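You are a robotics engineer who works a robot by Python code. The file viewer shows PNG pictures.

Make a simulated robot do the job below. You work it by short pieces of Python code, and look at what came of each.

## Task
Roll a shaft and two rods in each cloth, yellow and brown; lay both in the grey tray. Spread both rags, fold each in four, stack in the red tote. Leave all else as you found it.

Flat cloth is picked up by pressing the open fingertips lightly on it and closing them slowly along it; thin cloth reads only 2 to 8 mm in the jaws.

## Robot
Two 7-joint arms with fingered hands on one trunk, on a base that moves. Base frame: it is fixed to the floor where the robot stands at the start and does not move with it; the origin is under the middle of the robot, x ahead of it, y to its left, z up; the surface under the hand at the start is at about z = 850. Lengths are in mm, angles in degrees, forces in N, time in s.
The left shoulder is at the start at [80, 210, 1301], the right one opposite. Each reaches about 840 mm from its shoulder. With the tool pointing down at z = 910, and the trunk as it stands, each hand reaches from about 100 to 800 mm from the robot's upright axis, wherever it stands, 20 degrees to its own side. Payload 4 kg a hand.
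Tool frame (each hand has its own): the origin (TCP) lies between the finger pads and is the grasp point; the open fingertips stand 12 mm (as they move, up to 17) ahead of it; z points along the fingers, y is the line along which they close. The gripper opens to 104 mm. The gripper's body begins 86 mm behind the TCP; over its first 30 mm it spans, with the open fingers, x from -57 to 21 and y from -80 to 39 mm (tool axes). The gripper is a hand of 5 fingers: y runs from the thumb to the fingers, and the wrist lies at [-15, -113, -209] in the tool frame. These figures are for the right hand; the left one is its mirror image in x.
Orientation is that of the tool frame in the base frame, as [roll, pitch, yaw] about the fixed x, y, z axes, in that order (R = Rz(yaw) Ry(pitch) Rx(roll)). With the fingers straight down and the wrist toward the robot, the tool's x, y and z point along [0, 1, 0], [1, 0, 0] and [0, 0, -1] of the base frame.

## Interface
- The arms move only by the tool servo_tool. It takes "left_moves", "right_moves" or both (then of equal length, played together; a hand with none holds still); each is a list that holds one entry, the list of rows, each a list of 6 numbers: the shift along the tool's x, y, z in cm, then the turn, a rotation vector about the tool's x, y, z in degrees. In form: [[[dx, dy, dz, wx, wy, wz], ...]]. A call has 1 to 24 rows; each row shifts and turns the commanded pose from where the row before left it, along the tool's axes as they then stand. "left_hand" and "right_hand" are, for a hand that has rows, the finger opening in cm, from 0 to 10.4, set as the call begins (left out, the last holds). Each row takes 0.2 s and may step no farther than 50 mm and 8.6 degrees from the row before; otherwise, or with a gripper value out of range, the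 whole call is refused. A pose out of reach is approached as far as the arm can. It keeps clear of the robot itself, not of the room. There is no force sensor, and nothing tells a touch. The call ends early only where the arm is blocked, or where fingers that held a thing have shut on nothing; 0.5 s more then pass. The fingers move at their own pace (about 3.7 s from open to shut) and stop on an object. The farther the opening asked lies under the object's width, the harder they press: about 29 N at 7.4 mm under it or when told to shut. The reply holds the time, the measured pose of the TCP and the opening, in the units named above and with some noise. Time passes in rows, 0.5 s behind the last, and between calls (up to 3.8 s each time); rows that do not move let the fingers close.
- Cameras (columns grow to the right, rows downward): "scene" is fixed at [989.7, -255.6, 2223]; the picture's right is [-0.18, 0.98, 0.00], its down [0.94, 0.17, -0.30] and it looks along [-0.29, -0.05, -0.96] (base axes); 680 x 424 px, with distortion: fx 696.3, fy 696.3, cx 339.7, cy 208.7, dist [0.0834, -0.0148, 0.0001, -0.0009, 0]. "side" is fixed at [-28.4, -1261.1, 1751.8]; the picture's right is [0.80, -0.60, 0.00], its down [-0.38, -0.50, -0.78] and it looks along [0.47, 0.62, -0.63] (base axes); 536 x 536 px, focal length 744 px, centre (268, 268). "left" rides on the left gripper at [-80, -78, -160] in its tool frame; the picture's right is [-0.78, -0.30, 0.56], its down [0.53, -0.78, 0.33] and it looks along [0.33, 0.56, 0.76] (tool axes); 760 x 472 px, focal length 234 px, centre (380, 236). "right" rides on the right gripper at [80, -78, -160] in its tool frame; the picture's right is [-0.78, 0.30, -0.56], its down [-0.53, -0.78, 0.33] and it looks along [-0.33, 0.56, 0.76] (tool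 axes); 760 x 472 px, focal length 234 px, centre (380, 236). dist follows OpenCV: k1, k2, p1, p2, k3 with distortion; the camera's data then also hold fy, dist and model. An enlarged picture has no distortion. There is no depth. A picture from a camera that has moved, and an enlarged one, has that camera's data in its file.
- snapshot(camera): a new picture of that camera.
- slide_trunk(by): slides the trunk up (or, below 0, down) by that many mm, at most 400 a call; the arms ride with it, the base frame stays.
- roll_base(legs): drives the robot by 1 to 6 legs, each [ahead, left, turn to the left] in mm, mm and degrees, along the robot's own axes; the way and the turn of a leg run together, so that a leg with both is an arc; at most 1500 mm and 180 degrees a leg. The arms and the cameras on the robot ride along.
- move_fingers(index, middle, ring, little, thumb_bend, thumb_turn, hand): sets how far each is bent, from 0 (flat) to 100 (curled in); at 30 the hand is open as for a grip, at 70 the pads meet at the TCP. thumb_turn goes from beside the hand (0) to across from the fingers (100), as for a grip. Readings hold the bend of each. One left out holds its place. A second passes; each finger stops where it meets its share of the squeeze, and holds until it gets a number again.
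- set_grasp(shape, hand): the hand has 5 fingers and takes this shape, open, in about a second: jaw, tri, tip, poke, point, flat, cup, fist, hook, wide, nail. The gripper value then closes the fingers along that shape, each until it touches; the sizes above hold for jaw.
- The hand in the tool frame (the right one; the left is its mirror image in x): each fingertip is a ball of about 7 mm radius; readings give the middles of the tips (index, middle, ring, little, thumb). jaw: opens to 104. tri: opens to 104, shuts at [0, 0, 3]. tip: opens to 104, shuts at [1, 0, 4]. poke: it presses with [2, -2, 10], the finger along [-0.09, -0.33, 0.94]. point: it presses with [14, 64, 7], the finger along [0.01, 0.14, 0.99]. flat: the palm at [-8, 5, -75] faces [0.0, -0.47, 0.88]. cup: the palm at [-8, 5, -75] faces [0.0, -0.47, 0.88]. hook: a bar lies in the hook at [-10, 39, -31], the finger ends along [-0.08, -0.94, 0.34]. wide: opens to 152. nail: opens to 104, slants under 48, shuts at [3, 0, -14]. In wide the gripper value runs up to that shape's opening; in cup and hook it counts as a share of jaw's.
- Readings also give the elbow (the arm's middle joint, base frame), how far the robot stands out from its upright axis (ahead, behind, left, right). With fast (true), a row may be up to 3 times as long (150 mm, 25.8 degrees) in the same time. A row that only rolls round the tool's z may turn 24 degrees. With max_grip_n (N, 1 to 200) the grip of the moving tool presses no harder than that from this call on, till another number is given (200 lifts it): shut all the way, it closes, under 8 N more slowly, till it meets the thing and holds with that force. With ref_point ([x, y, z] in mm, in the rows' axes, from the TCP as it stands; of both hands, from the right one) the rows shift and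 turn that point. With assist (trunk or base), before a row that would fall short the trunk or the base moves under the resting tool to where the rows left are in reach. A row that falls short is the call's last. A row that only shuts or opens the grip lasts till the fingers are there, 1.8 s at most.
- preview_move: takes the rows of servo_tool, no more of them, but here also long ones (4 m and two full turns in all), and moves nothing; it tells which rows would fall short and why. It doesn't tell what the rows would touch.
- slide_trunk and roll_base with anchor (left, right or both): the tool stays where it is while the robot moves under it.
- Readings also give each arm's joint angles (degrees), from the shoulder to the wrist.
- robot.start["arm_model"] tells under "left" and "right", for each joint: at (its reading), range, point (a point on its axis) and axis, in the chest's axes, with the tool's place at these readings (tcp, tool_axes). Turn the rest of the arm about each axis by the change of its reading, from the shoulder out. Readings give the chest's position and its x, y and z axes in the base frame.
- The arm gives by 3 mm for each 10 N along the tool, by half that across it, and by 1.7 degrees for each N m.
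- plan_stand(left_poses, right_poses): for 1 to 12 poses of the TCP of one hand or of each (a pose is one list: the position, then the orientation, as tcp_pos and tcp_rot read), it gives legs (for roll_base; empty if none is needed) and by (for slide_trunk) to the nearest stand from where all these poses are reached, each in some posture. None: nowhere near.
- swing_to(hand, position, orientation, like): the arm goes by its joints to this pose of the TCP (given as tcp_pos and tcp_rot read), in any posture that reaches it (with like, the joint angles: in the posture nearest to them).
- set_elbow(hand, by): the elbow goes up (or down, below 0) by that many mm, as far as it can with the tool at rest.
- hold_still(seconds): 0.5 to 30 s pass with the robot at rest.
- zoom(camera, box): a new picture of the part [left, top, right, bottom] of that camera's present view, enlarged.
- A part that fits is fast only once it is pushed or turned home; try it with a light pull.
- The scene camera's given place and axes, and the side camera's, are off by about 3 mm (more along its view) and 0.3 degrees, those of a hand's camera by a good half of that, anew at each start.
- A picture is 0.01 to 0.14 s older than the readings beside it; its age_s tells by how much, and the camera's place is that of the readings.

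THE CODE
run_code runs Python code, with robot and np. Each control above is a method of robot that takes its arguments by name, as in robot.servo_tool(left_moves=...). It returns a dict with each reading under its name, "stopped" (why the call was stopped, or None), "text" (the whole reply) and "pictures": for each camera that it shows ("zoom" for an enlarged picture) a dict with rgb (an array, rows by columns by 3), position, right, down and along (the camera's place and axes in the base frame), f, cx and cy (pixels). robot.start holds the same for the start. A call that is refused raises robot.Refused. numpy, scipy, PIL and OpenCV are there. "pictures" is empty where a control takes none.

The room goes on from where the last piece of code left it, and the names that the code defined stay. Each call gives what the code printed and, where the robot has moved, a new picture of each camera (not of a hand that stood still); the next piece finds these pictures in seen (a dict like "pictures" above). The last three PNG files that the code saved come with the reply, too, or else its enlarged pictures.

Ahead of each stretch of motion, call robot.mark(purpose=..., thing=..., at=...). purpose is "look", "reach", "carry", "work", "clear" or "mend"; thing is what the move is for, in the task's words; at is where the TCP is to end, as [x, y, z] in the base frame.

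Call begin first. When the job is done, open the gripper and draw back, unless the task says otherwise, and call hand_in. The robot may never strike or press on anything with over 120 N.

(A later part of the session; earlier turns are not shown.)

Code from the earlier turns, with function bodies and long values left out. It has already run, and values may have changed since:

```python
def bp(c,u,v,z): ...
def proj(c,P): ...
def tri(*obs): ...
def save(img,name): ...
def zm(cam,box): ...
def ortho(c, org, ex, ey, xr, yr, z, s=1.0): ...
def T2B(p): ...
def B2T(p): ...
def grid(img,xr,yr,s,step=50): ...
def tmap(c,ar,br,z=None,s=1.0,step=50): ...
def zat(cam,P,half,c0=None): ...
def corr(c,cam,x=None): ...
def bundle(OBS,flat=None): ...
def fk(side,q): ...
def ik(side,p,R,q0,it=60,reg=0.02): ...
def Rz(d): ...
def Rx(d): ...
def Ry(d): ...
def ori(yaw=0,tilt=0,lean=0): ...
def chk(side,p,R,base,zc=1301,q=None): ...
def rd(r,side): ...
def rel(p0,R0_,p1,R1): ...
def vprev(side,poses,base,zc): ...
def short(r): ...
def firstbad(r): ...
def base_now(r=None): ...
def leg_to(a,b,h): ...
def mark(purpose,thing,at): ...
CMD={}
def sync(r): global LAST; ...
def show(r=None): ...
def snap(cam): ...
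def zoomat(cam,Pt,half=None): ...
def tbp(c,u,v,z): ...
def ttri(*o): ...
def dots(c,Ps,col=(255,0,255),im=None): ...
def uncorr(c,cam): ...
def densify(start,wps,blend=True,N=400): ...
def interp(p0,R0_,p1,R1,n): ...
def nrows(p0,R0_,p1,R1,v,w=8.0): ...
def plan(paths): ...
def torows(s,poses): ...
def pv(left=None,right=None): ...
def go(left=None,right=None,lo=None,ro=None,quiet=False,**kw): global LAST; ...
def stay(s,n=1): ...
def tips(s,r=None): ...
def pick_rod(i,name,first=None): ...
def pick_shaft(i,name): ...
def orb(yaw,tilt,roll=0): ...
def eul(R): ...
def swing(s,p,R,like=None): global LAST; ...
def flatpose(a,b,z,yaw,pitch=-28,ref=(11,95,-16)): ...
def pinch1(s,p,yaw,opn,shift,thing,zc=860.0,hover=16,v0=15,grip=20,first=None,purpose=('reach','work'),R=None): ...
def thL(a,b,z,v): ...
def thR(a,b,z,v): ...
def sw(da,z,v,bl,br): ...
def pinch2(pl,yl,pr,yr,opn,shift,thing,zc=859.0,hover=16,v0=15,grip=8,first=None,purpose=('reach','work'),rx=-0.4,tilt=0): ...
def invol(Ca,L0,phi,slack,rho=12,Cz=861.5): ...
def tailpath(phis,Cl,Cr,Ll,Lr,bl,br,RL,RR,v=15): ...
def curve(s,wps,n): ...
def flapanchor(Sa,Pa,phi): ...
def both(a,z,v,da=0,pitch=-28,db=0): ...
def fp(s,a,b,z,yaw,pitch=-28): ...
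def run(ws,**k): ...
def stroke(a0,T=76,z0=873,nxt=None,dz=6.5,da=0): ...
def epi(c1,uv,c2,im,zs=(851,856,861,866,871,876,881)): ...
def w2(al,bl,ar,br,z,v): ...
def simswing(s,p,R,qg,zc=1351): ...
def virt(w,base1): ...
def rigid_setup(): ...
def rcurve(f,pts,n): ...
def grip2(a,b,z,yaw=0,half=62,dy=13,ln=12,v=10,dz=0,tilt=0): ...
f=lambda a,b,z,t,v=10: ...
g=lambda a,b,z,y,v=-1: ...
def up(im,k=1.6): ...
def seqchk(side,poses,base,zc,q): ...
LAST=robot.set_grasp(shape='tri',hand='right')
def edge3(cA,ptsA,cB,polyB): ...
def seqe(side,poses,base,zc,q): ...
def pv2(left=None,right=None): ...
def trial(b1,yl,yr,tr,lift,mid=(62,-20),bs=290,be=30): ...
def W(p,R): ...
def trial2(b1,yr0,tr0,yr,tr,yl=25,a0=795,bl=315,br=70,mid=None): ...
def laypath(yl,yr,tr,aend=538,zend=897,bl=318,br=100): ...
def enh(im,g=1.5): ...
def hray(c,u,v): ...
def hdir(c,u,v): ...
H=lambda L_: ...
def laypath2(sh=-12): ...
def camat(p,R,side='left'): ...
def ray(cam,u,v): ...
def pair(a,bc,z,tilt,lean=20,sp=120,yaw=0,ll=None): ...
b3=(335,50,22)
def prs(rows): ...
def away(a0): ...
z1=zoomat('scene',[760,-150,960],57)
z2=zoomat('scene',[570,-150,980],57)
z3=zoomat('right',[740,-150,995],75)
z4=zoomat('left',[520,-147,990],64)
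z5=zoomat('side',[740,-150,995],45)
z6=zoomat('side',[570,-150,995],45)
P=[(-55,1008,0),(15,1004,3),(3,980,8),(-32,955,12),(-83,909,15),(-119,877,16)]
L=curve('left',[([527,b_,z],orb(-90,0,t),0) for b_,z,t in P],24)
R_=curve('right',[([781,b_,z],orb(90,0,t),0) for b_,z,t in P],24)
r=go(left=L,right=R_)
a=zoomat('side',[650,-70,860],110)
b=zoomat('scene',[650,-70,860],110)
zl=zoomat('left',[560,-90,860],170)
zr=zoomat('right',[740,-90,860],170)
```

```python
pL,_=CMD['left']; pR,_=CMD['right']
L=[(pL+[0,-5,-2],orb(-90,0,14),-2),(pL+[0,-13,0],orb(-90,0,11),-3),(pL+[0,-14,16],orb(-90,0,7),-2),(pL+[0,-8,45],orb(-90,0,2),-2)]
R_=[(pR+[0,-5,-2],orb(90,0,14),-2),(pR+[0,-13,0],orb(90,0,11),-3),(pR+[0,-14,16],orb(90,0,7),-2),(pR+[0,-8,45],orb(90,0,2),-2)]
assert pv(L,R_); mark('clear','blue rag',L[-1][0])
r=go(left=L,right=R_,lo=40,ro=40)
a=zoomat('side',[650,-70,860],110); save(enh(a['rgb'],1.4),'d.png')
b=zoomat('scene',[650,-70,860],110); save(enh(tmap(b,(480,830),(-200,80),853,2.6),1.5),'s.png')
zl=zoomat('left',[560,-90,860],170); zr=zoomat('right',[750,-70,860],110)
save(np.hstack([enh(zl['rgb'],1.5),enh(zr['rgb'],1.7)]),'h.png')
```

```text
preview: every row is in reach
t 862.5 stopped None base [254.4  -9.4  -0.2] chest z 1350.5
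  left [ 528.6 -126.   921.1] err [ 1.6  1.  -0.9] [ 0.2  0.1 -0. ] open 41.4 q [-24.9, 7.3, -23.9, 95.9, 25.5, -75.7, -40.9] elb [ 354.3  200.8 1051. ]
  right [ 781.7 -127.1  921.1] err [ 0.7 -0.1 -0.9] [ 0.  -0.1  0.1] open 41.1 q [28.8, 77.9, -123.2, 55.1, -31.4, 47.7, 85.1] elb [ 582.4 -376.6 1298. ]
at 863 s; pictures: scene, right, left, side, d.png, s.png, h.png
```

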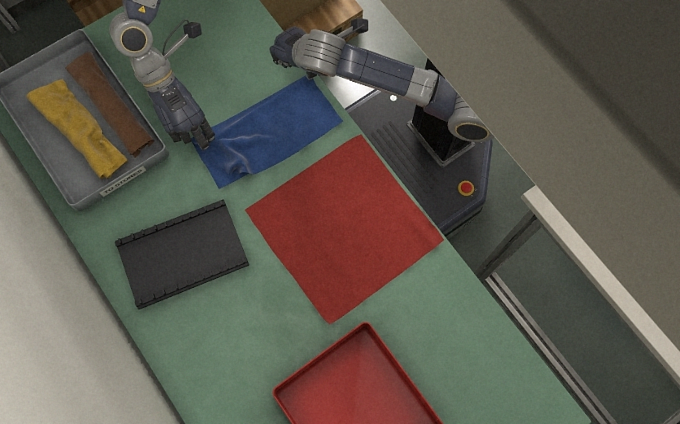

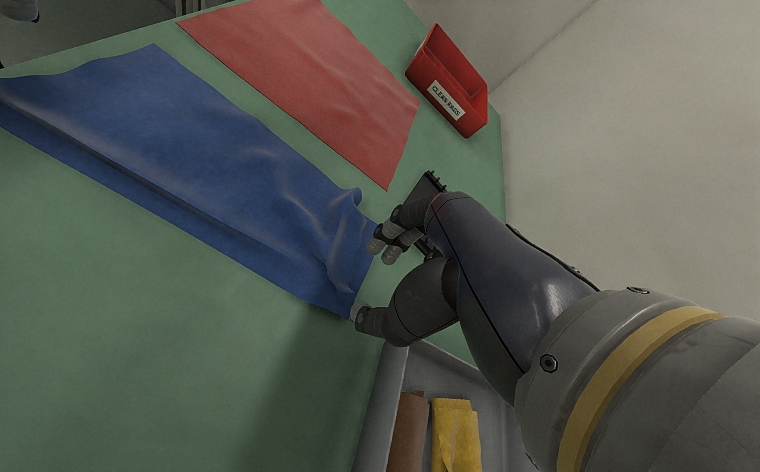

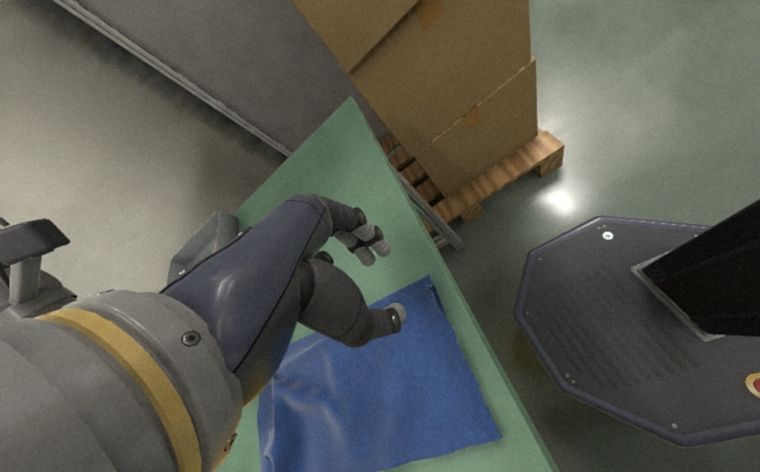

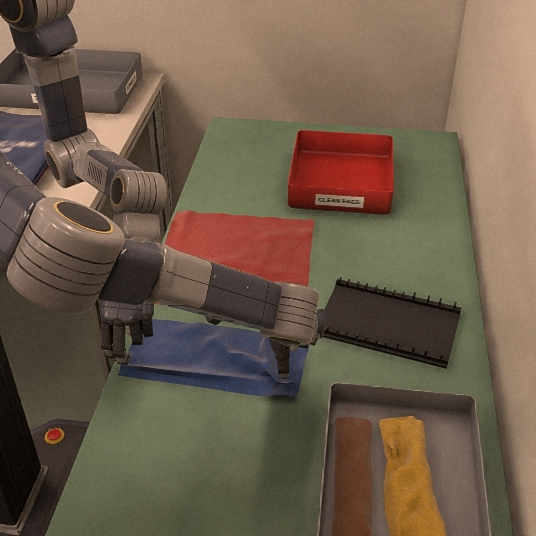

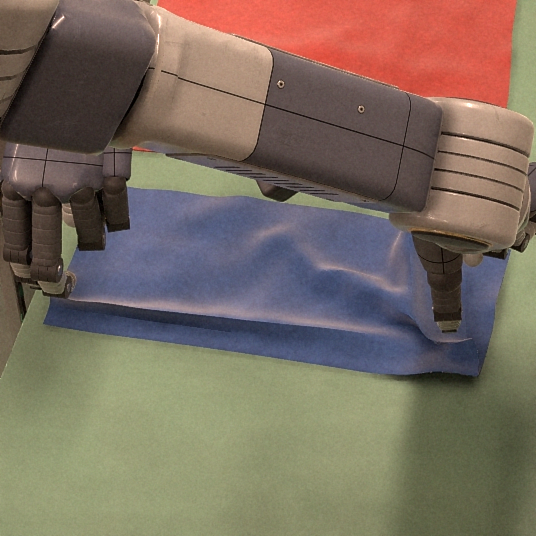

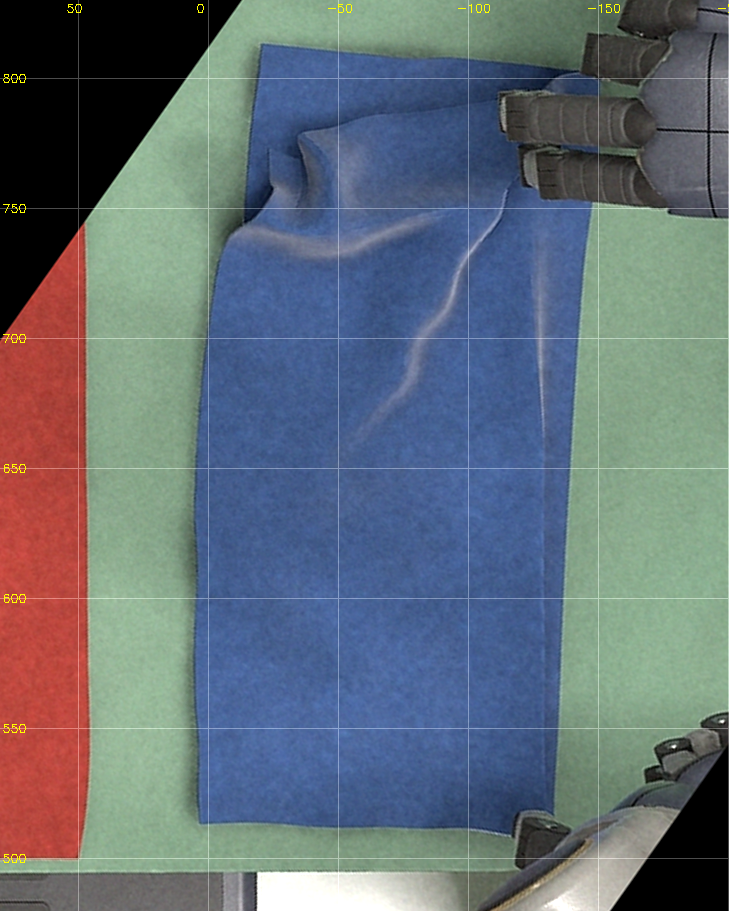

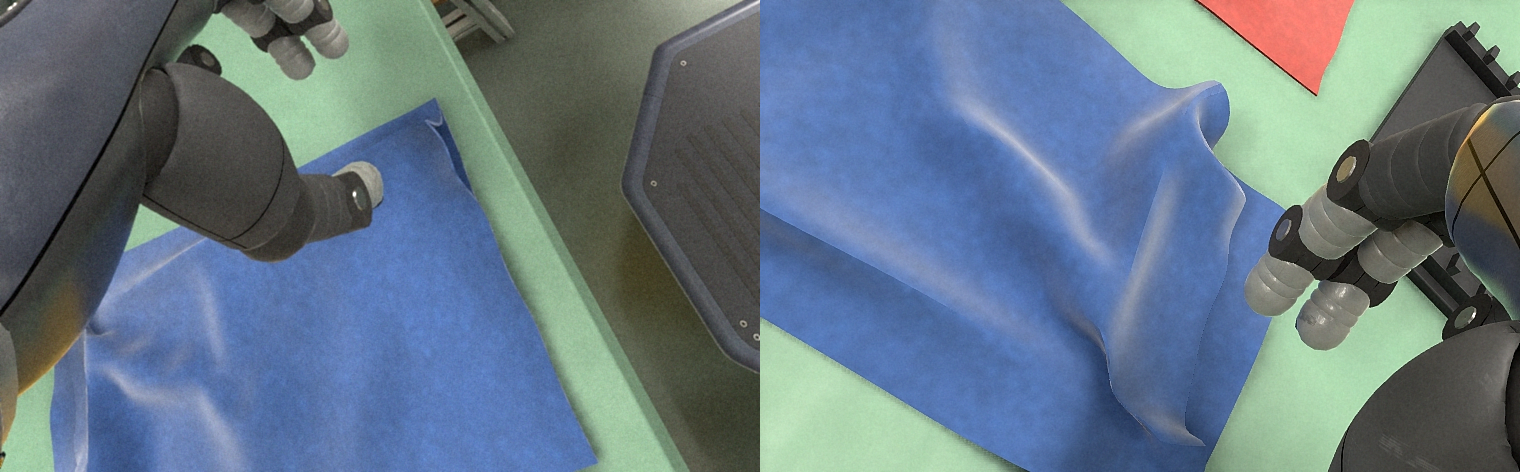

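```python
z1=zoomat('scene',[770,-35,865],30); z3=zoomat('right',[765,-30,865],63); z5=zoomat('side',[765,-30,865],45); z4=zoomat('left',[765,-30,865],63)
save(np.hstack([enh(z1['rgb'],1.8),enh(z5['rgb'][:z1['rgb'].shape[0]],1.6)]),'s.png')
save(np.hstack([enh(z3['rgb'],1.8),enh(z4['rgb'],1.6)]),'h.png')
print(z1['rgb'].shape,z3['rgb'].shape,z5['rgb'].shape)
for c_ in (z1,z3,z5,z4): print(B2T(c_['position']))
```

```text
(423, 680, 3) (472, 760, 3) (536, 536, 3)
[ 887.   507.4 2224.4]
[ 703.1 -210.2 1077.7]
[ 859.3 -925.5 1752.4]
[ 449.   -54.2 1084.7]
at 863 s; pictures: s.png, h.png
```

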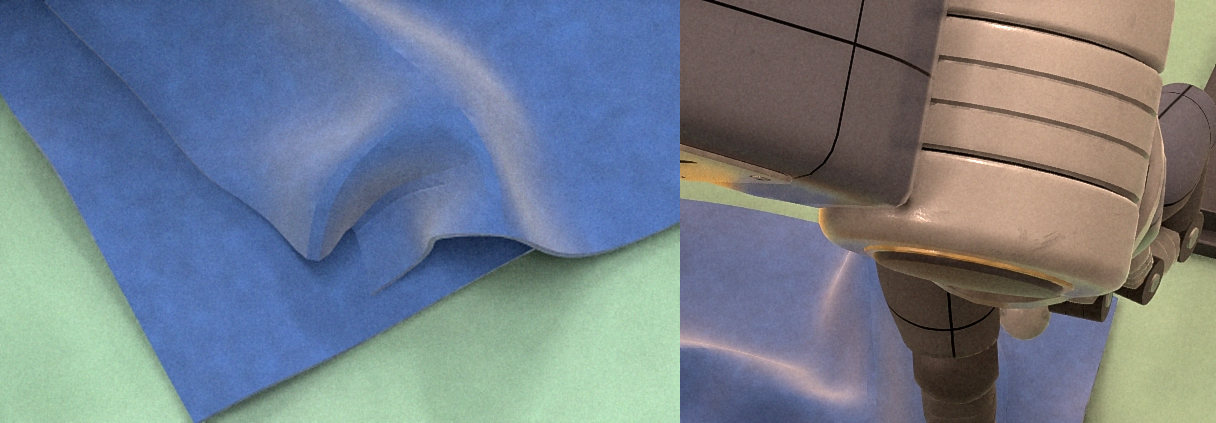

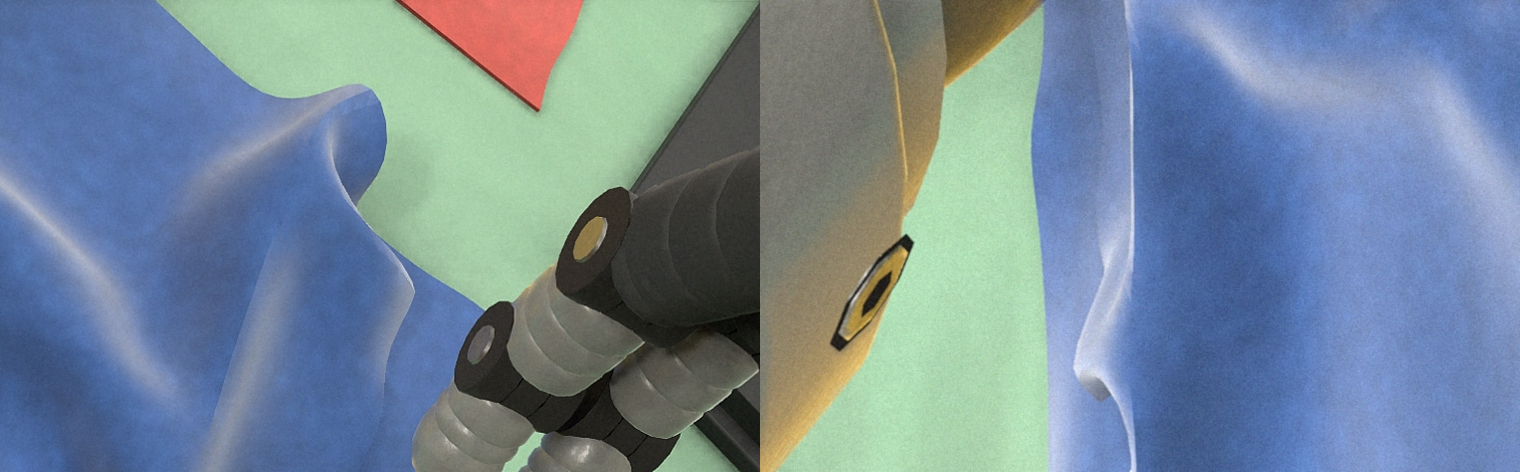

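```python
print('far bump',ttri((z1,315,260),(z3,414,292)))
print('left edge'); edge3(z1,[(433,240),(450,236),(480,236),(510,240),(535,248),(570,257),(620,246),(670,229)],z3,[(372,180),(386,140),(380,100),(365,85),(335,90),(300,98),(270,95),(235,72),(200,42),(158,0)])
print('far edge'); edge3(z1,[(300,248),(260,213),(215,182),(170,130),(100,60)],z3,[(414,292),(400,325),(385,370),(384,420),(375,470)])
print('tip',tbp(z1,375,293,855),'low corner',tbp(z1,197,421,852))
print('valley',tbp(z1,440,185,862),tbp(z1,355,228,860))
```

```text
far bump (array([778.4, -32. , 859. ]), array([0.1, 0.1]))
left edge
(433, 240) [758.8 -19.9 865.9] [0.5 0.5] [372. 180.]
(450, 236) [756.7 -17.4 869.9] [0. 0.] [380. 158.]
(480, 236) [752.7 -12.5 874.3] [0.1 0.1] [383. 120.]
(510, 240) [748.7  -8.6 874.6] [0.1 0.1] [374.  94.]
(535, 248) [745.4  -6.2 870.6] [0.1 0.1] [355.  87.]
(570, 257) [739.9  -5.4 858.9] [0. 0.] [307.  96.]
(620, 246) [730.3  -4.6 851.5] [0. 0.] [254.  85.]
(670, 229) [720.6  -2.7 849.7] [0.1 0.1] [215.  55.]
far edge
(300, 248) [779.2 -36.7 856.2] [0. 0.] [403. 317.]
(260, 213) [781.3 -48.2 852.8] [0. 0.] [385. 371.]
(215, 182) [784.8 -58.1 853. ] [0. 0.] [384. 418.]
(170, 130) [786.2 -70.6 855.5] [0. 0.] [375. 468.]
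(100, 60) [785.8 -81.6 869.6] [5. 5.] [375. 470.]
tip [772.7 -21.7 855. ] low corner [812.7 -20.8 852. ]
valley [752.  -29.9 862. ] [769.2 -32.6 860. ]
at 863 s; pictures: none, as the robot has not moved
```

```python
def pair2(a,bc,z,tilt,lean=20,sp=98,yaw=5,rot=0,dz=0):
    Rr=Rz(rot); c=np.array([a,bc,z],float)
    return ((c+Rr@np.array([0,sp/2,0]),Rr@orb(-yaw,tilt,-lean),0),(c+Rr@np.array([0,-sp/2,dz]),Rr@orb(yaw,tilt,lean),0))
def camgap(w):
    cl=w[0][0]+w[0][1]@np.array([-80,-78,-160]); cr=w[1][0]+w[1][1]@np.array([80,-78,-160]); return np.linalg.norm(cl-cr)
for lean,yaw in ((18,5),(20,5),(20,0),(22,0),(22,3)):
    print(lean,yaw,[round(camgap(pair2(660,-66,900,t,lean,98,yaw))) for t in (0,-15,-28)])
w=pair2(660,-66,905,0,20,98,5,-3.7)
mid=(W([560,-20,950],orb(-45,0,-10)),W([720,-190,960],orb(50,0,12)))
r=pv2([mid[0],w[0]],[mid[1],w[1]])
```

```text
18 5 [58, 41, 22]
20 5 [70, 52, 30]
20 0 [57, 40, 19]
22 0 [70, 50, 28]
22 3 [77, 57, 34]
preview: every row is in reach
at 863 s; pictures: scene, side
```

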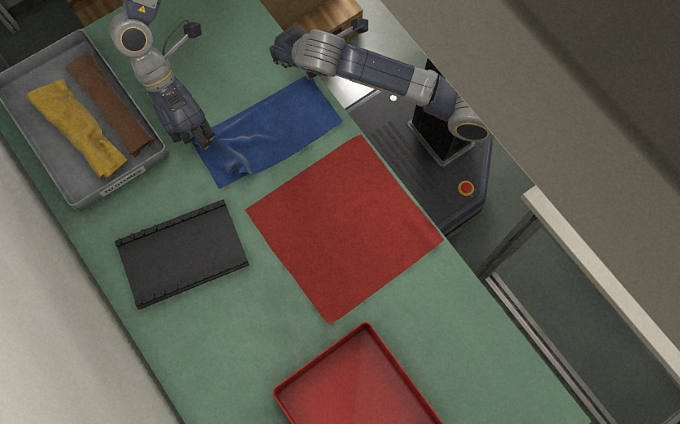

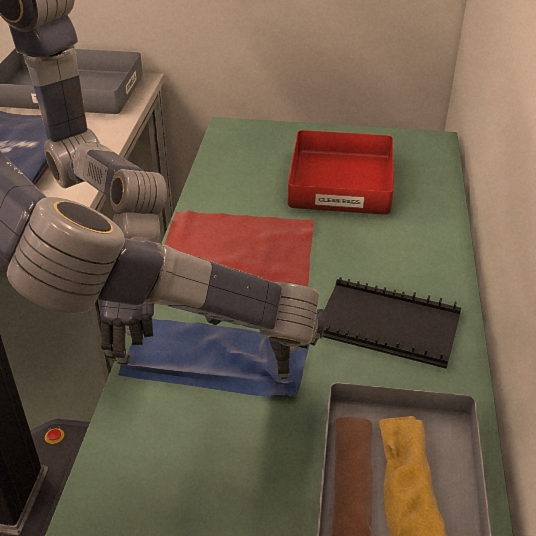

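```python
def pair2(a,bc,z,tilt,lean=20,sp=98,yaw=5,rot=0,dz=0):
    Rr=Rz(rot)@Ry(tilt); c=np.array([a,bc,z],float)
    return ((c+Rr@np.array([0,sp/2,0]),Rr@orb(-yaw,0,-lean),0),(c+Rr@np.array([0,-sp/2,0])+[0,0,dz],Rr@orb(yaw,0,lean),0))
ws=[mid,pair2(660,-66,905,0,rot=-3.7),pair2(660,-66,860,0,rot=-3.7),pair2(660,-66,960,-5),pair2(670,-50,1060,-20)]
wt=[virt(pair2(*p),b3) for p in [(750,350,1070,-22),(905,503,1070,-25),(922,503,1000,-22),(858,503,942,-16),(795,503,888,-10)]]
print([round(camgap(w)) for w in ws+wt])
r=pv2([w[0] for w in ws+wt],[w[1] for w in ws+wt]); print(r.keys())
b0=base_now()
ql=seqe('left',[(w[0][0],w[0][1]) for w in ws+wt],b0,1351,LAST['left_joint angles'])
qr=seqe('right',[(w[1][0],w[1][1]) for w in ws+wt],b0,1351,LAST['right_joint angles'])
print([ (j['range']) for j in robot.start['arm_model']['right']['joints']] if 'joints' in robot.start['arm_model']['right'] else robot.start['arm_model']['right'])
```

```text
[287, 70, 70, 70, 70, 70, 70, 70, 70, 70]
preview: left hand would fall short: row 8 (row 8: joint 4 at its end (1 is at the shoulder); short by 5.0 mm and 0.0 degrees; another posture of the arm reaches the last pose; with assist the robot looks for a place from which the rows are in reach)
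dict_keys(['stopped', 'text', 'left hand would fall short', 'left fingertips at the last pose, as now bent (base frame)', 'right fingertips at the last pose, as now bent (base frame)', 'pictures'])
    left [560. -20. 950.] [-13, -18, -14, 117, 17, -60, -21] e0 elb [ 226.  232. 1072.] wr [ 490.  106. 1140.]
    left [663. -17. 905.] [-5, -5, -20, 98, 4, -51, 22] e0 elb [ 288.  213. 1054.] wr [ 558.   85. 1093.]
    left [663. -17. 860.] [-5, -6, -20, 90, 5, -43, 20] e0 elb [ 286.  213. 1054.] wr [ 558.   85. 1048.]
    left [660. -17. 960.] [-6, -7, -23, 109, -5, -55, 30] e0 elb [ 278.  215. 1056.] wr [ 532.   78. 1138.]
    left [ 670.   -1. 1060.] [-7, -10, -23, 123, -11, -53, 27] e0 elb [ 265.  218. 1059.] wr [ 501.   94. 1199.]
    left [ 770.  157. 1070.] [16, 17, 5, 98, 53, -81, -37] e0 elb [ 399.  218. 1058.] wr [ 645.  311. 1203.]
    left [ 972.  240. 1070.] [20, 58, 6, 32, 59, -68, -62] e0 elb [ 564.  280. 1175.] wr [ 840.  396. 1193.]
    left [ 988.  234. 1000.] [20, 69, 9, 3, 62, -57, -81] e29 elb [ 592.  289. 1225.] wr [ 865.  391. 1151.]
    left [928. 258. 942.] [22, 54, 4, 19, 58, -63, -72] e0 elb [ 549.  288. 1160.] wr [ 817.  406. 1092.]
    left [870. 282. 888.] [27, 46, 1, 26, 55, -66, -71] e0 elb [ 514.  291. 1128.] wr [ 774.  423. 1054.]
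    right [ 720. -190.  960.] [60, 81, -125, 88, -42, 20, 117] e0 elb [ 466. -485. 1315.] wr [ 659. -328. 1145.]
    right [ 657. -115.  905.] [67, 55, -132, 105, 1, -39, 93] e0 elb [ 415. -458. 1191.] wr [ 539. -202. 1093.]
    right [ 657. -115.  860.] [74, 45, -132, 97, -1, -33, 82] e0 elb [ 377. -435. 1148.] wr [ 539. -202. 1048.]
    right [ 660. -115.  960.] [76, 54, -127, 114, 7, -40, 76] e0 elb [ 378. -464. 1184.] wr [ 532. -210. 1138.]
    right [ 670.  -99. 1060.] [76, 55, -124, 128, -8, -48, 82] e0 elb [ 378. -468. 1191.] wr [ 501. -194. 1199.]
    right [ 733.   66. 1070.] [-6, 28, -61, 98, -33, -86, 84] e0 elb [ 466. -223. 1083.] wr [ 536.   44. 1203.]
    right [ 935.  149. 1070.] [-26, 60, -49, 39, -22, -58, 94] e0 elb [ 566. -121. 1190.] wr [ 732.  130. 1193.]
    right [ 951.  143. 1000.] [-31, 61, -48, 20, -24, -45, 103] e0 elb [ 559. -100. 1194.] wr [ 754.  121. 1133.]
    right [891. 167. 942.] [-35, 55, -45, 23, -24, -48, 106] e0 elb [ 536.  -95. 1168.] wr [ 708.  139. 1092.]
    right [833. 191. 888.] [-41, 51, -41, 20, -24, -48, 111] e0 elb [ 511.  -82. 1153.] wr [ 665.  157. 1054.]
{'at': [94.18, 22.76, -47.93, 126.56, 43.26, -104.96, -18.71], 'range': [[-107.0, 107.0], [-66.0, 124.0], [-147.0, 147.0], [2.0, 147.0], [-164.0, 164.0], [-115.0, 115.0], [-172.0, 172.0]], 'point': [[77.8, -208.5, 70.4], [78.0, -208.6, 0.4], [75.5, -243.4, -82.5], [56.0, -311.3, -281.3], [103.3, -326.6, -196.8], [220.4, -389.4, -42.0], [262.7, -389.4, -97.8]], 'axis': [[0.0016, -0.0011, -1.0], [-0.9973, 0.0729, -0.0016], [-0.0268, -0.3869, -0.9217], [-0.7186, -0.6335, 0.2868], [0.5741, -0.3078, 0.7587], [-0.2544, -0.9479, -0.1919], [0.6036, -0.0006, -0.7973]], 'slides': [False, False, False, False, False, False, False], 'tcp': [334.3, -374.6, -251.0], 'tool_axes': [[-0.0013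, 1.0, -0.0017], [1.0, 0.0013, 0.0022], [0.0022, -0.0017, -1.0]]}
at 863 s; pictures: scene, side
```

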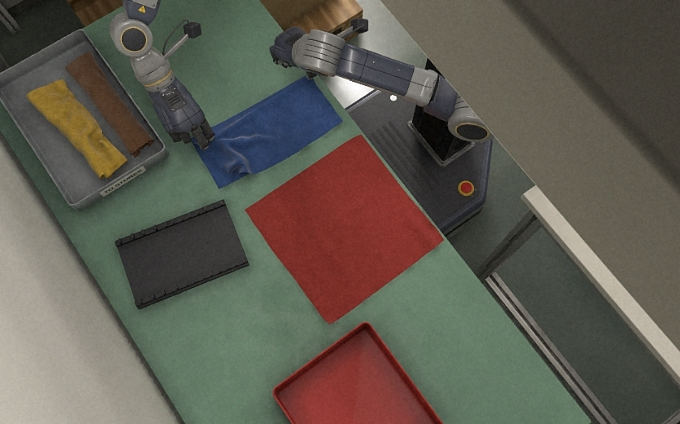

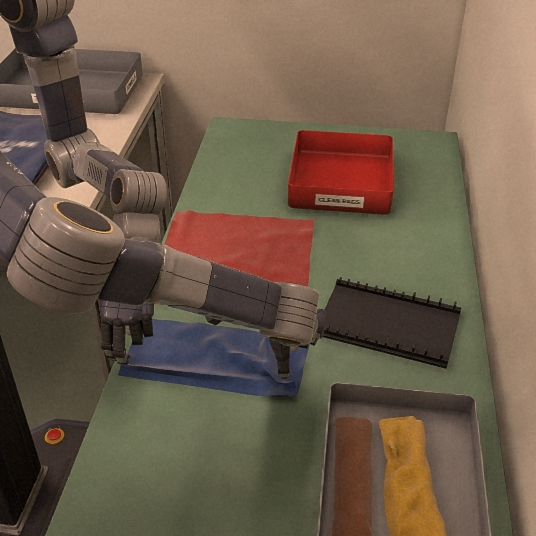

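```python
def upz(w,d): return tuple((x[0]+[0,0,d],x[1],x[2]) for x in w)
for d,bc,rot,t0 in ((0,490,5,-28),(40,495,0,-25),(60,495,3,-25)):
    wt=[upz(virt(pair2(*p,rot=rot),b3),d) for p in [(750,350,1060,-22),(905,bc,1060,t0),(925,bc,1000,t0),(860,bc-5,942,-17),(795,bc-10,886,-10)]]
    print(d,bc,rot); r=pv2([w[0] for w in ws+wt],[w[1] for w in ws+wt])
```

```text
0 490 5
preview: every row is in reach
40 495 0
preview: every row is in reach
60 495 3
preview: every row is in reach
at 863 s; pictures: scene, side
```

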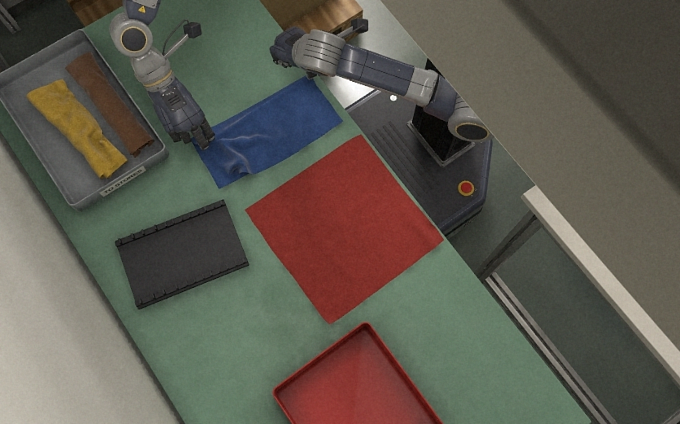

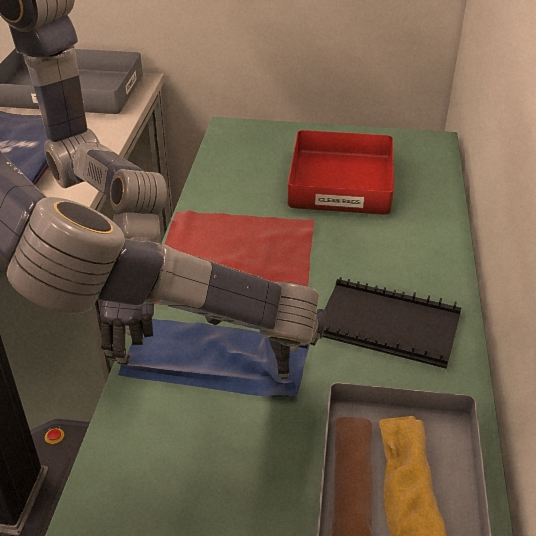

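```python
w=pair2(660,-66,900,0,rot=-3.7)
L=curve('left',[([560,0,945],orb(-55,0,-14),0),(w[0][0]+[0,12,30],w[0][1],0),w[0]],17)
R_=curve('right',[([730,-170,950],orb(55,0,14),0),(w[1][0]+[0,-12,30],w[1][1],0),w[1]],17)
print([round(camgap((l,r_))) for l,r_ in zip(L,R_)])
assert pv(L,R_); mark('reach','blue rag',L[-1][0])
LAST=robot.set_grasp(shape='tip',hand='left'); LAST=robot.set_grasp(shape='tip',hand='right')
r=go(left=L,right=R_,lo=46,ro=46); print(r['stands out'])
print(tips('left'));print(tips('right'))
a=zoomat('side',[660,-70,860],110); save(enh(a['rgb'],1.4),'d.png')
cl=snap('left'); cr=snap('right'); sc=zoomat('scene',[650,-70,860],110)
save(np.hstack([enh(tmap(c_,(490,830),(-170,30),854,2.2,20),1.5) for c_ in (sc,cl,cr)]),'m.png')
```

```text
[297, 297, 298, 299, 300, 298, 292, 278, 255, 226, 194, 161, 133, 110, 91, 78, 70]
preview: every row is in reach
t 868.2 stopped None base [254.4  -9.4  -0.2] chest z 1351.0
  left [664.  -16.4 898.9] err [ 0.9  0.7 -1.1] [ 0.1  0.1 -0. ] open 45.9 q [-4.8, -5.5, -20.4, 97.8, 4.0, -50.1, 21.2] elb [ 285.8  212.4 1054. ]
  right [ 656.9 -115.5  899.5] err [ 0.1 -0.6 -0.5] [-0.2 -0.1  0.3] open 46.2 q [53.6, 66.6, -138.4, 104.9, -8.0, -40.0, 119.7] elb [ 487.3 -453.7 1246. ]
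[460.0, 270.0, 280.0, 520.0]
[[693.8 -21.8 896.2]
 [662.9   8.4 939.9]
 [662.8  26.4 942.4]
 [662.8  39.6 944.7]
 [634.9 -12.3 894.9]]
[[ 687.6 -112.8  896.1]
 [ 652.9 -140.2  940.8]
 [ 649.7 -157.5  943. ]
 [ 648.4 -171.   944.6]
 [ 625.8 -115.   895.9]]
at 868 s; pictures: scene, right, left, side, d.png, m.png
```

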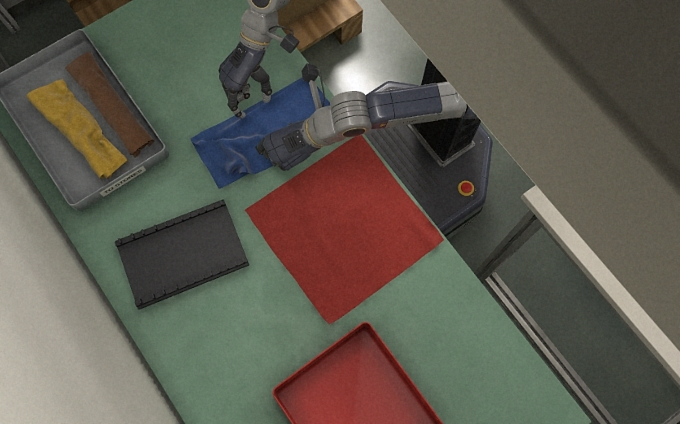

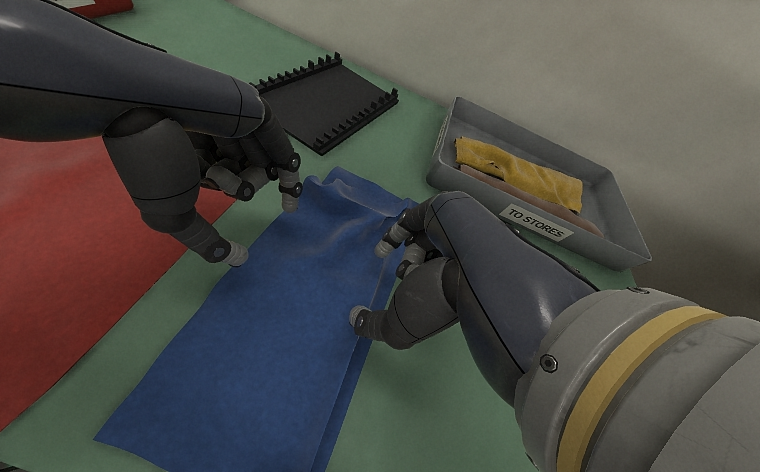

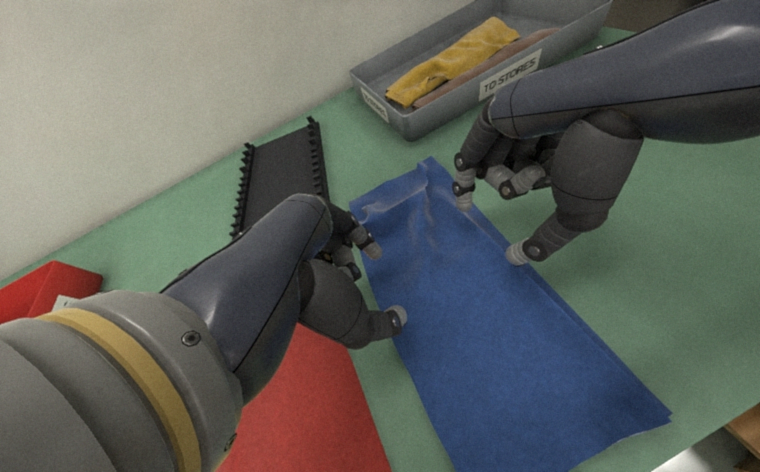

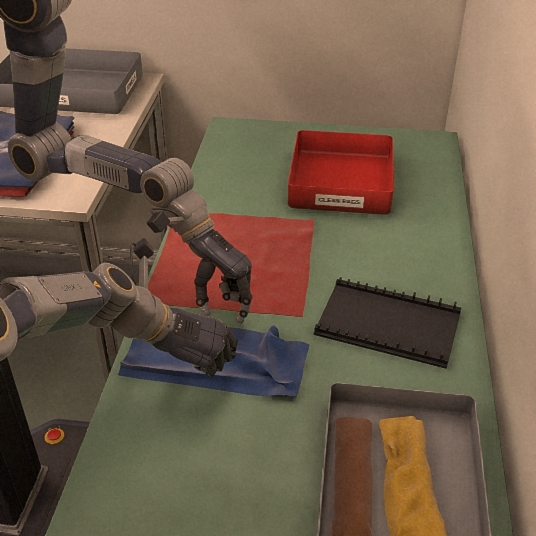

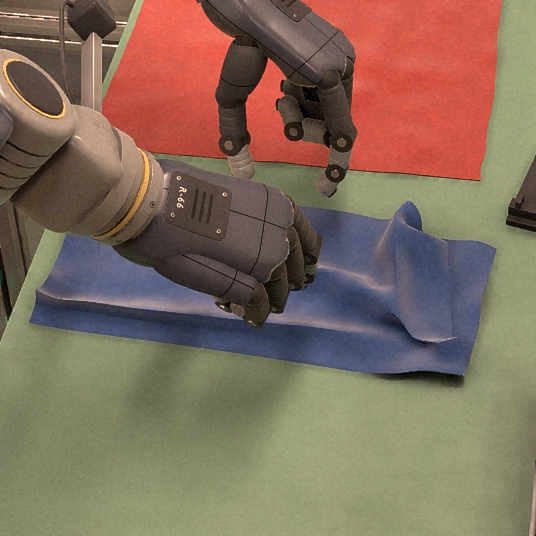

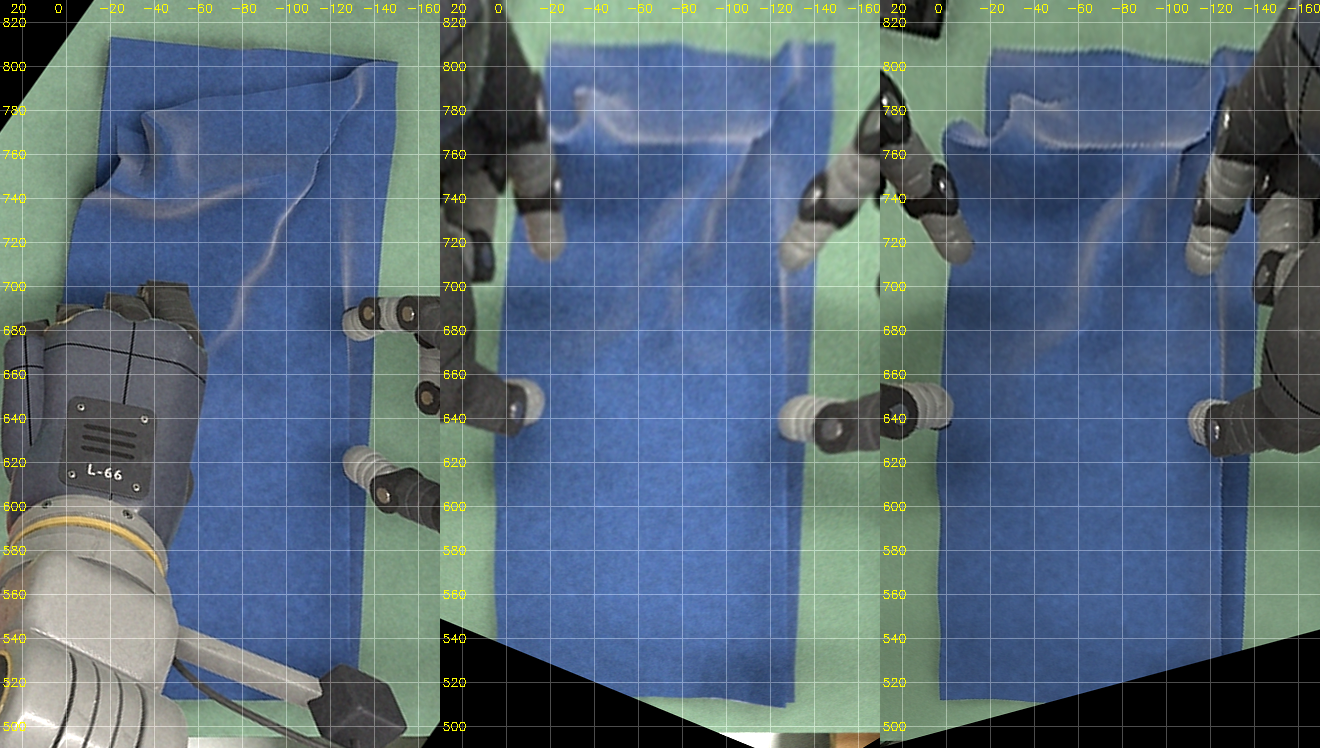

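```python
PG=lambda z,t=0.: pair2(660,-68.5,z,t,rot=-3.7,dz=0.6)
w0,w1,w2=PG(875),PG(866),PG(860.6,0.3)
L=[(w0[0][0],w0[0][1],-2),(w1[0][0],w1[0][1],-1),(w2[0][0],w2[0][1],-2)]; R_=[(w0[1][0],w0[1][1],-2),(w1[1][0],w1[1][1],-1),(w2[1][0],w2[1][1],-2)]
assert pv(L,R_); mark('reach','blue rag',L[-1][0])
go(left=L,right=R_); print(tips('left')[[0,4]],tips('right')[[0,4]])
w3=PG(861.0,0.3); mark('work','blue rag',w3[0][0])
go(left=[(w3[0][0],w3[0][1],-9),(w3[0][0],w3[0][1],-2)],right=[(w3[1][0],w3[1][1],-9),(w3[1][0],w3[1][1],-2)],lo=0,ro=0,max_grip_n=13)
print(tips('left')[[0,4]],tips('right')[[0,4]])
zl=zoomat('left',[660,-68,865],130); zr=zoomat('right',[660,-68,865],130)
save(np.vstack([enh(zl['rgb'],1.5),enh(zr['rgb'],1.8)]),'h.png')
a=zoomat('side',[660,-70,860],110); save(enh(a['rgb'],1.4),'d.png')
sc=zoomat('scene',[650,-70,860],110); save(enh(tmap(sc,(490,830),(-170,30),854,2.2,20),1.5),'m.png')
```

```text
preview: every row is in reach
t 869.7 stopped None base [254.4  -9.4  -0.2] chest z 1350.5
  left [664.5 -18.5 863.4] err [1.3 1.1 2.8] [-0.1 -0.1  0.1] open 46.8 q [-4.9, -5.3, -20.3, 90.9, 4.8, -43.4, 20.5] elb [ 287.3  212.4 1054. ]
  right [ 656.5 -117.2  862.5] err [-0.3  0.2  1.3] [0.1 0.1 0.3] open 47.1 q [54.3, 61.4, -139.8, 97.7, -12.8, -36.0, 121.2] elb [ 478.9 -446.6 1220. ]
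[[694.3 -23.8 860.6]
 [633.6 -15.4 860.8]] [[ 687.2 -114.3  858.9]
 [ 625.3 -115.9  859.3]]
t 874.1 stopped None base [254.4  -9.4  -0.2] chest z 1350.4
  left [663.9 -19.5 863.6] err [0.7 0.1 2.6] [-0.4 -0.2  0.1] open 0.0 q [-4.9, -5.4, -20.3, 90.8, 4.9, -43.1, 20.5] elb [ 285.8  212.4 1054. ]
  right [ 656.  -116.6  863.3] err [-0.9  0.8  1.7] [0.3 0.1 0.3] open 0.0 q [54.4, 61.5, -139.8, 97.8, -12.8, -35.8, 121.2] elb [ 478.9 -446.6 1220. ]
[[666.5 -22.9 860.7]
 [651.9 -21.2 860. ]] [[ 659.6 -113.5  860.1]
 [ 645.2 -114.1  859.6]]
at 874 s; pictures: scene, right, left, side, h.png, d.png, m.png
```

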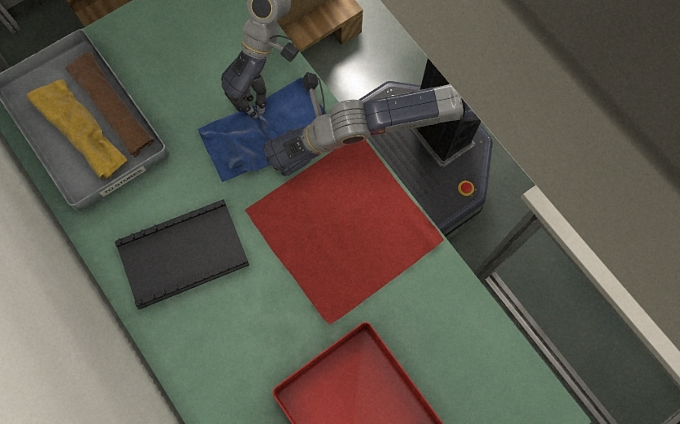

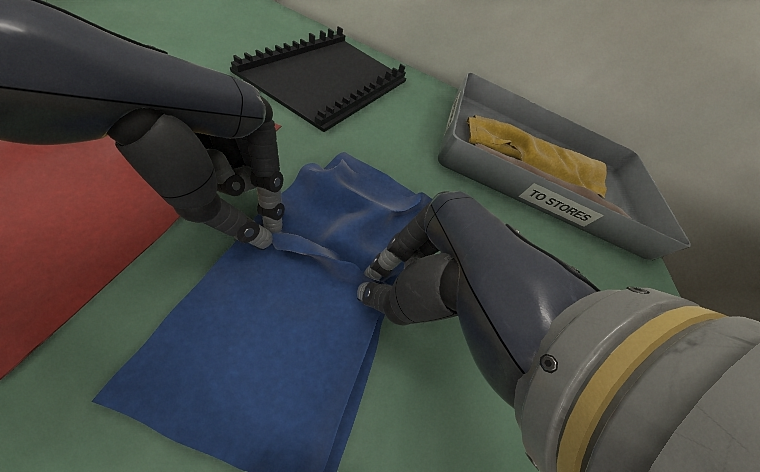

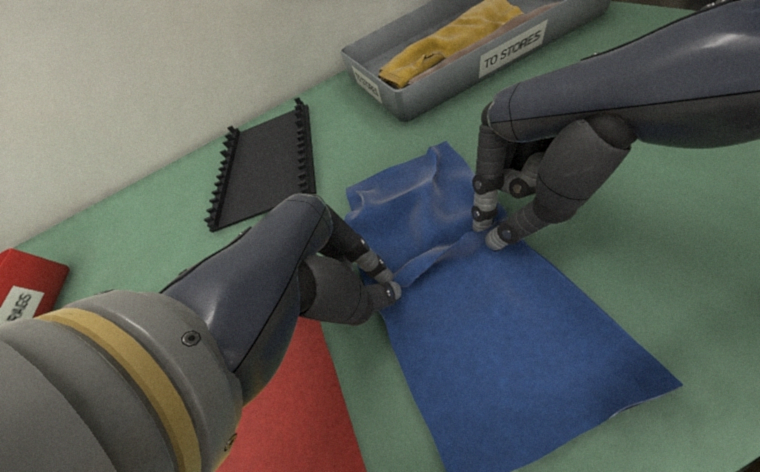

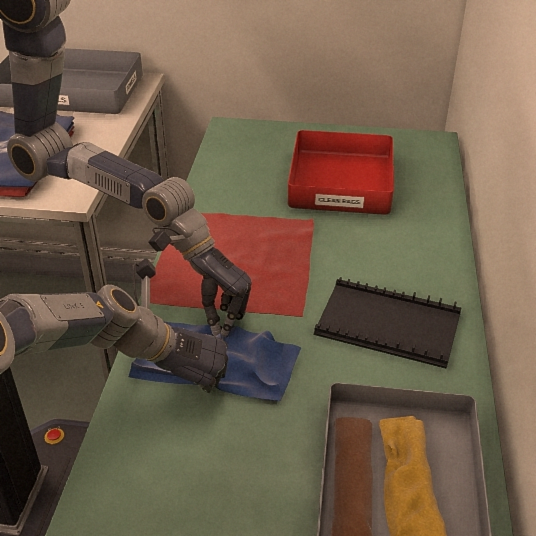

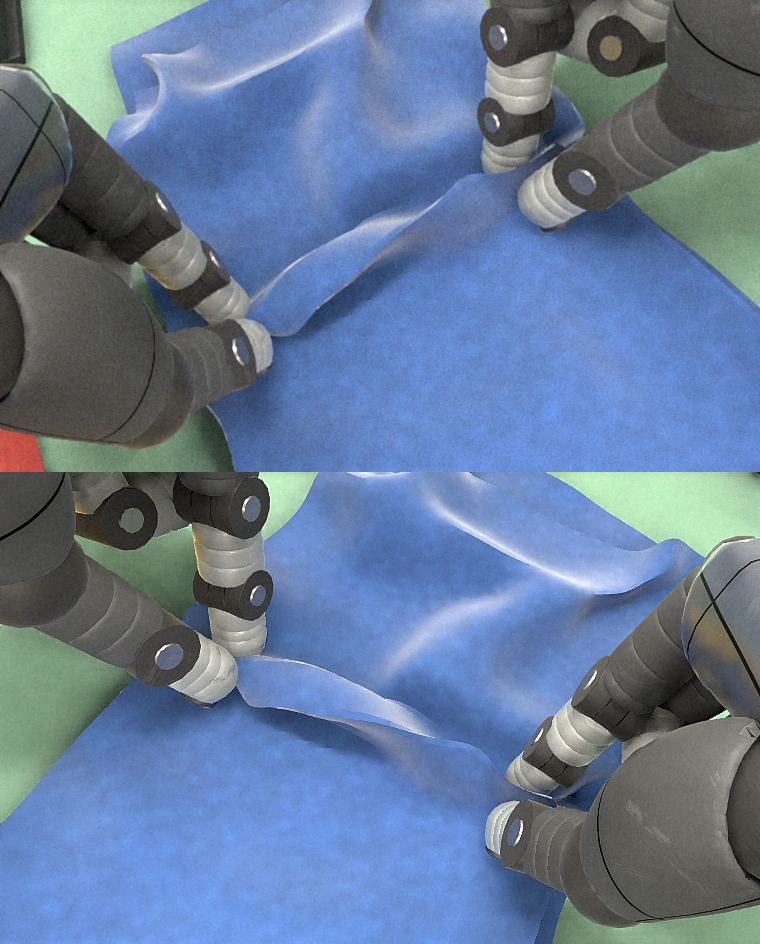

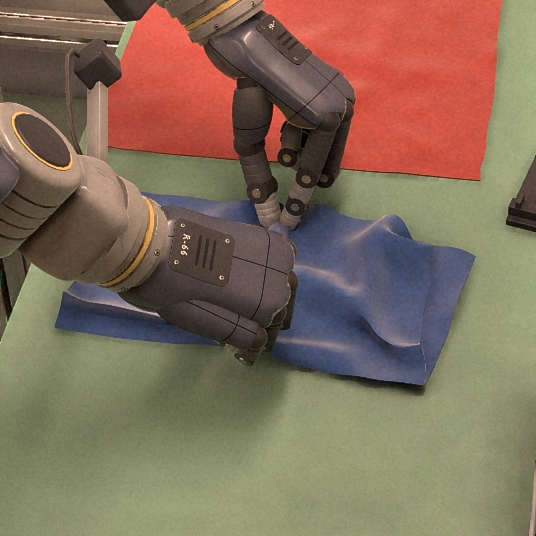

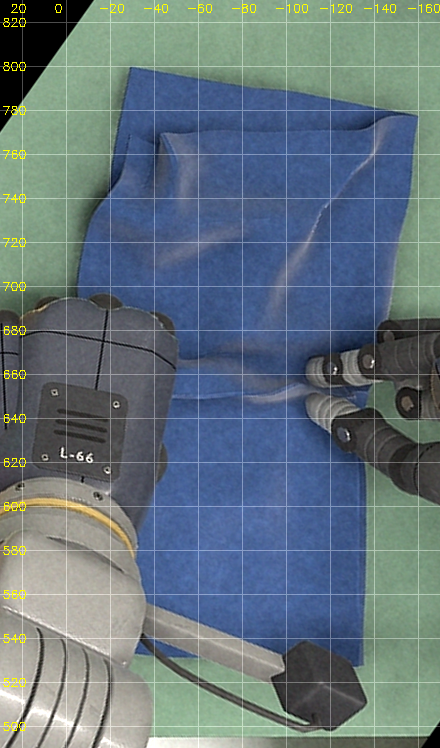

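```python
ps=[pair2(660,-68.5,885,0,rot=-3.7,sp=99),pair2(662,-66,950,-3,rot=-3,sp=101),pair2(665,-60,1020,-8,rot=-2,sp=101)]
L=curve('left',[p[0] for p in ps],14); R_=curve('right',[p[1] for p in ps],14)
assert pv(L,R_); mark('work','blue rag',L[-1][0])
r=go(left=L,right=R_); print(r['stands out'])
print(tips('left')[[0,4]],tips('right')[[0,4]])
zl=zoomat('left',[665,-60,960],130); zr=zoomat('right',[665,-60,960],130)
save(np.vstack([enh(zl['rgb'],1.5),enh(zr['rgb'],1.8)]),'h.png')
a=zoomat('side',[665,-60,940],75); save(enh(a['rgb'],1.4),'d.png')
sc=zoomat('scene',[665,-60,940],75); save(enh(sc['rgb'],1.5),'m.png')
```

```text
preview: every row is in reach
t 877.5 stopped None base [254.4  -9.4  -0.2] chest z 1351.2
  left [ 666.6   -8.6 1018.6] err [-0.2  0.9 -1.4] [ 0.1  0.  -0.1] open 0.0 q [-6.0, -4.3, -21.6, 117.2, -1.8, -63.1, 25.1] elb [ 292.2  213.  1054. ]
  right [ 663.5 -110.1 1019.1] err [ 0.3  0.4 -0.9] [ 0.2 -0.   0.3] open 0.0 q [54.6, 81.1, -131.1, 123.3, -2.7, -48.2, 118.4] elb [ 491.3 -470.8 1318. ]
[450.0, 270.0, 290.0, 530.0]
[[ 669.7  -12.  1016.1]
 [ 656.9  -10.9 1013.4]] [[ 668.9 -106.9 1017.4]
 [ 653.4 -109.7 1013.5]]
at 878 s; pictures: scene, right, left, side, h.png, d.png, m.png
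```

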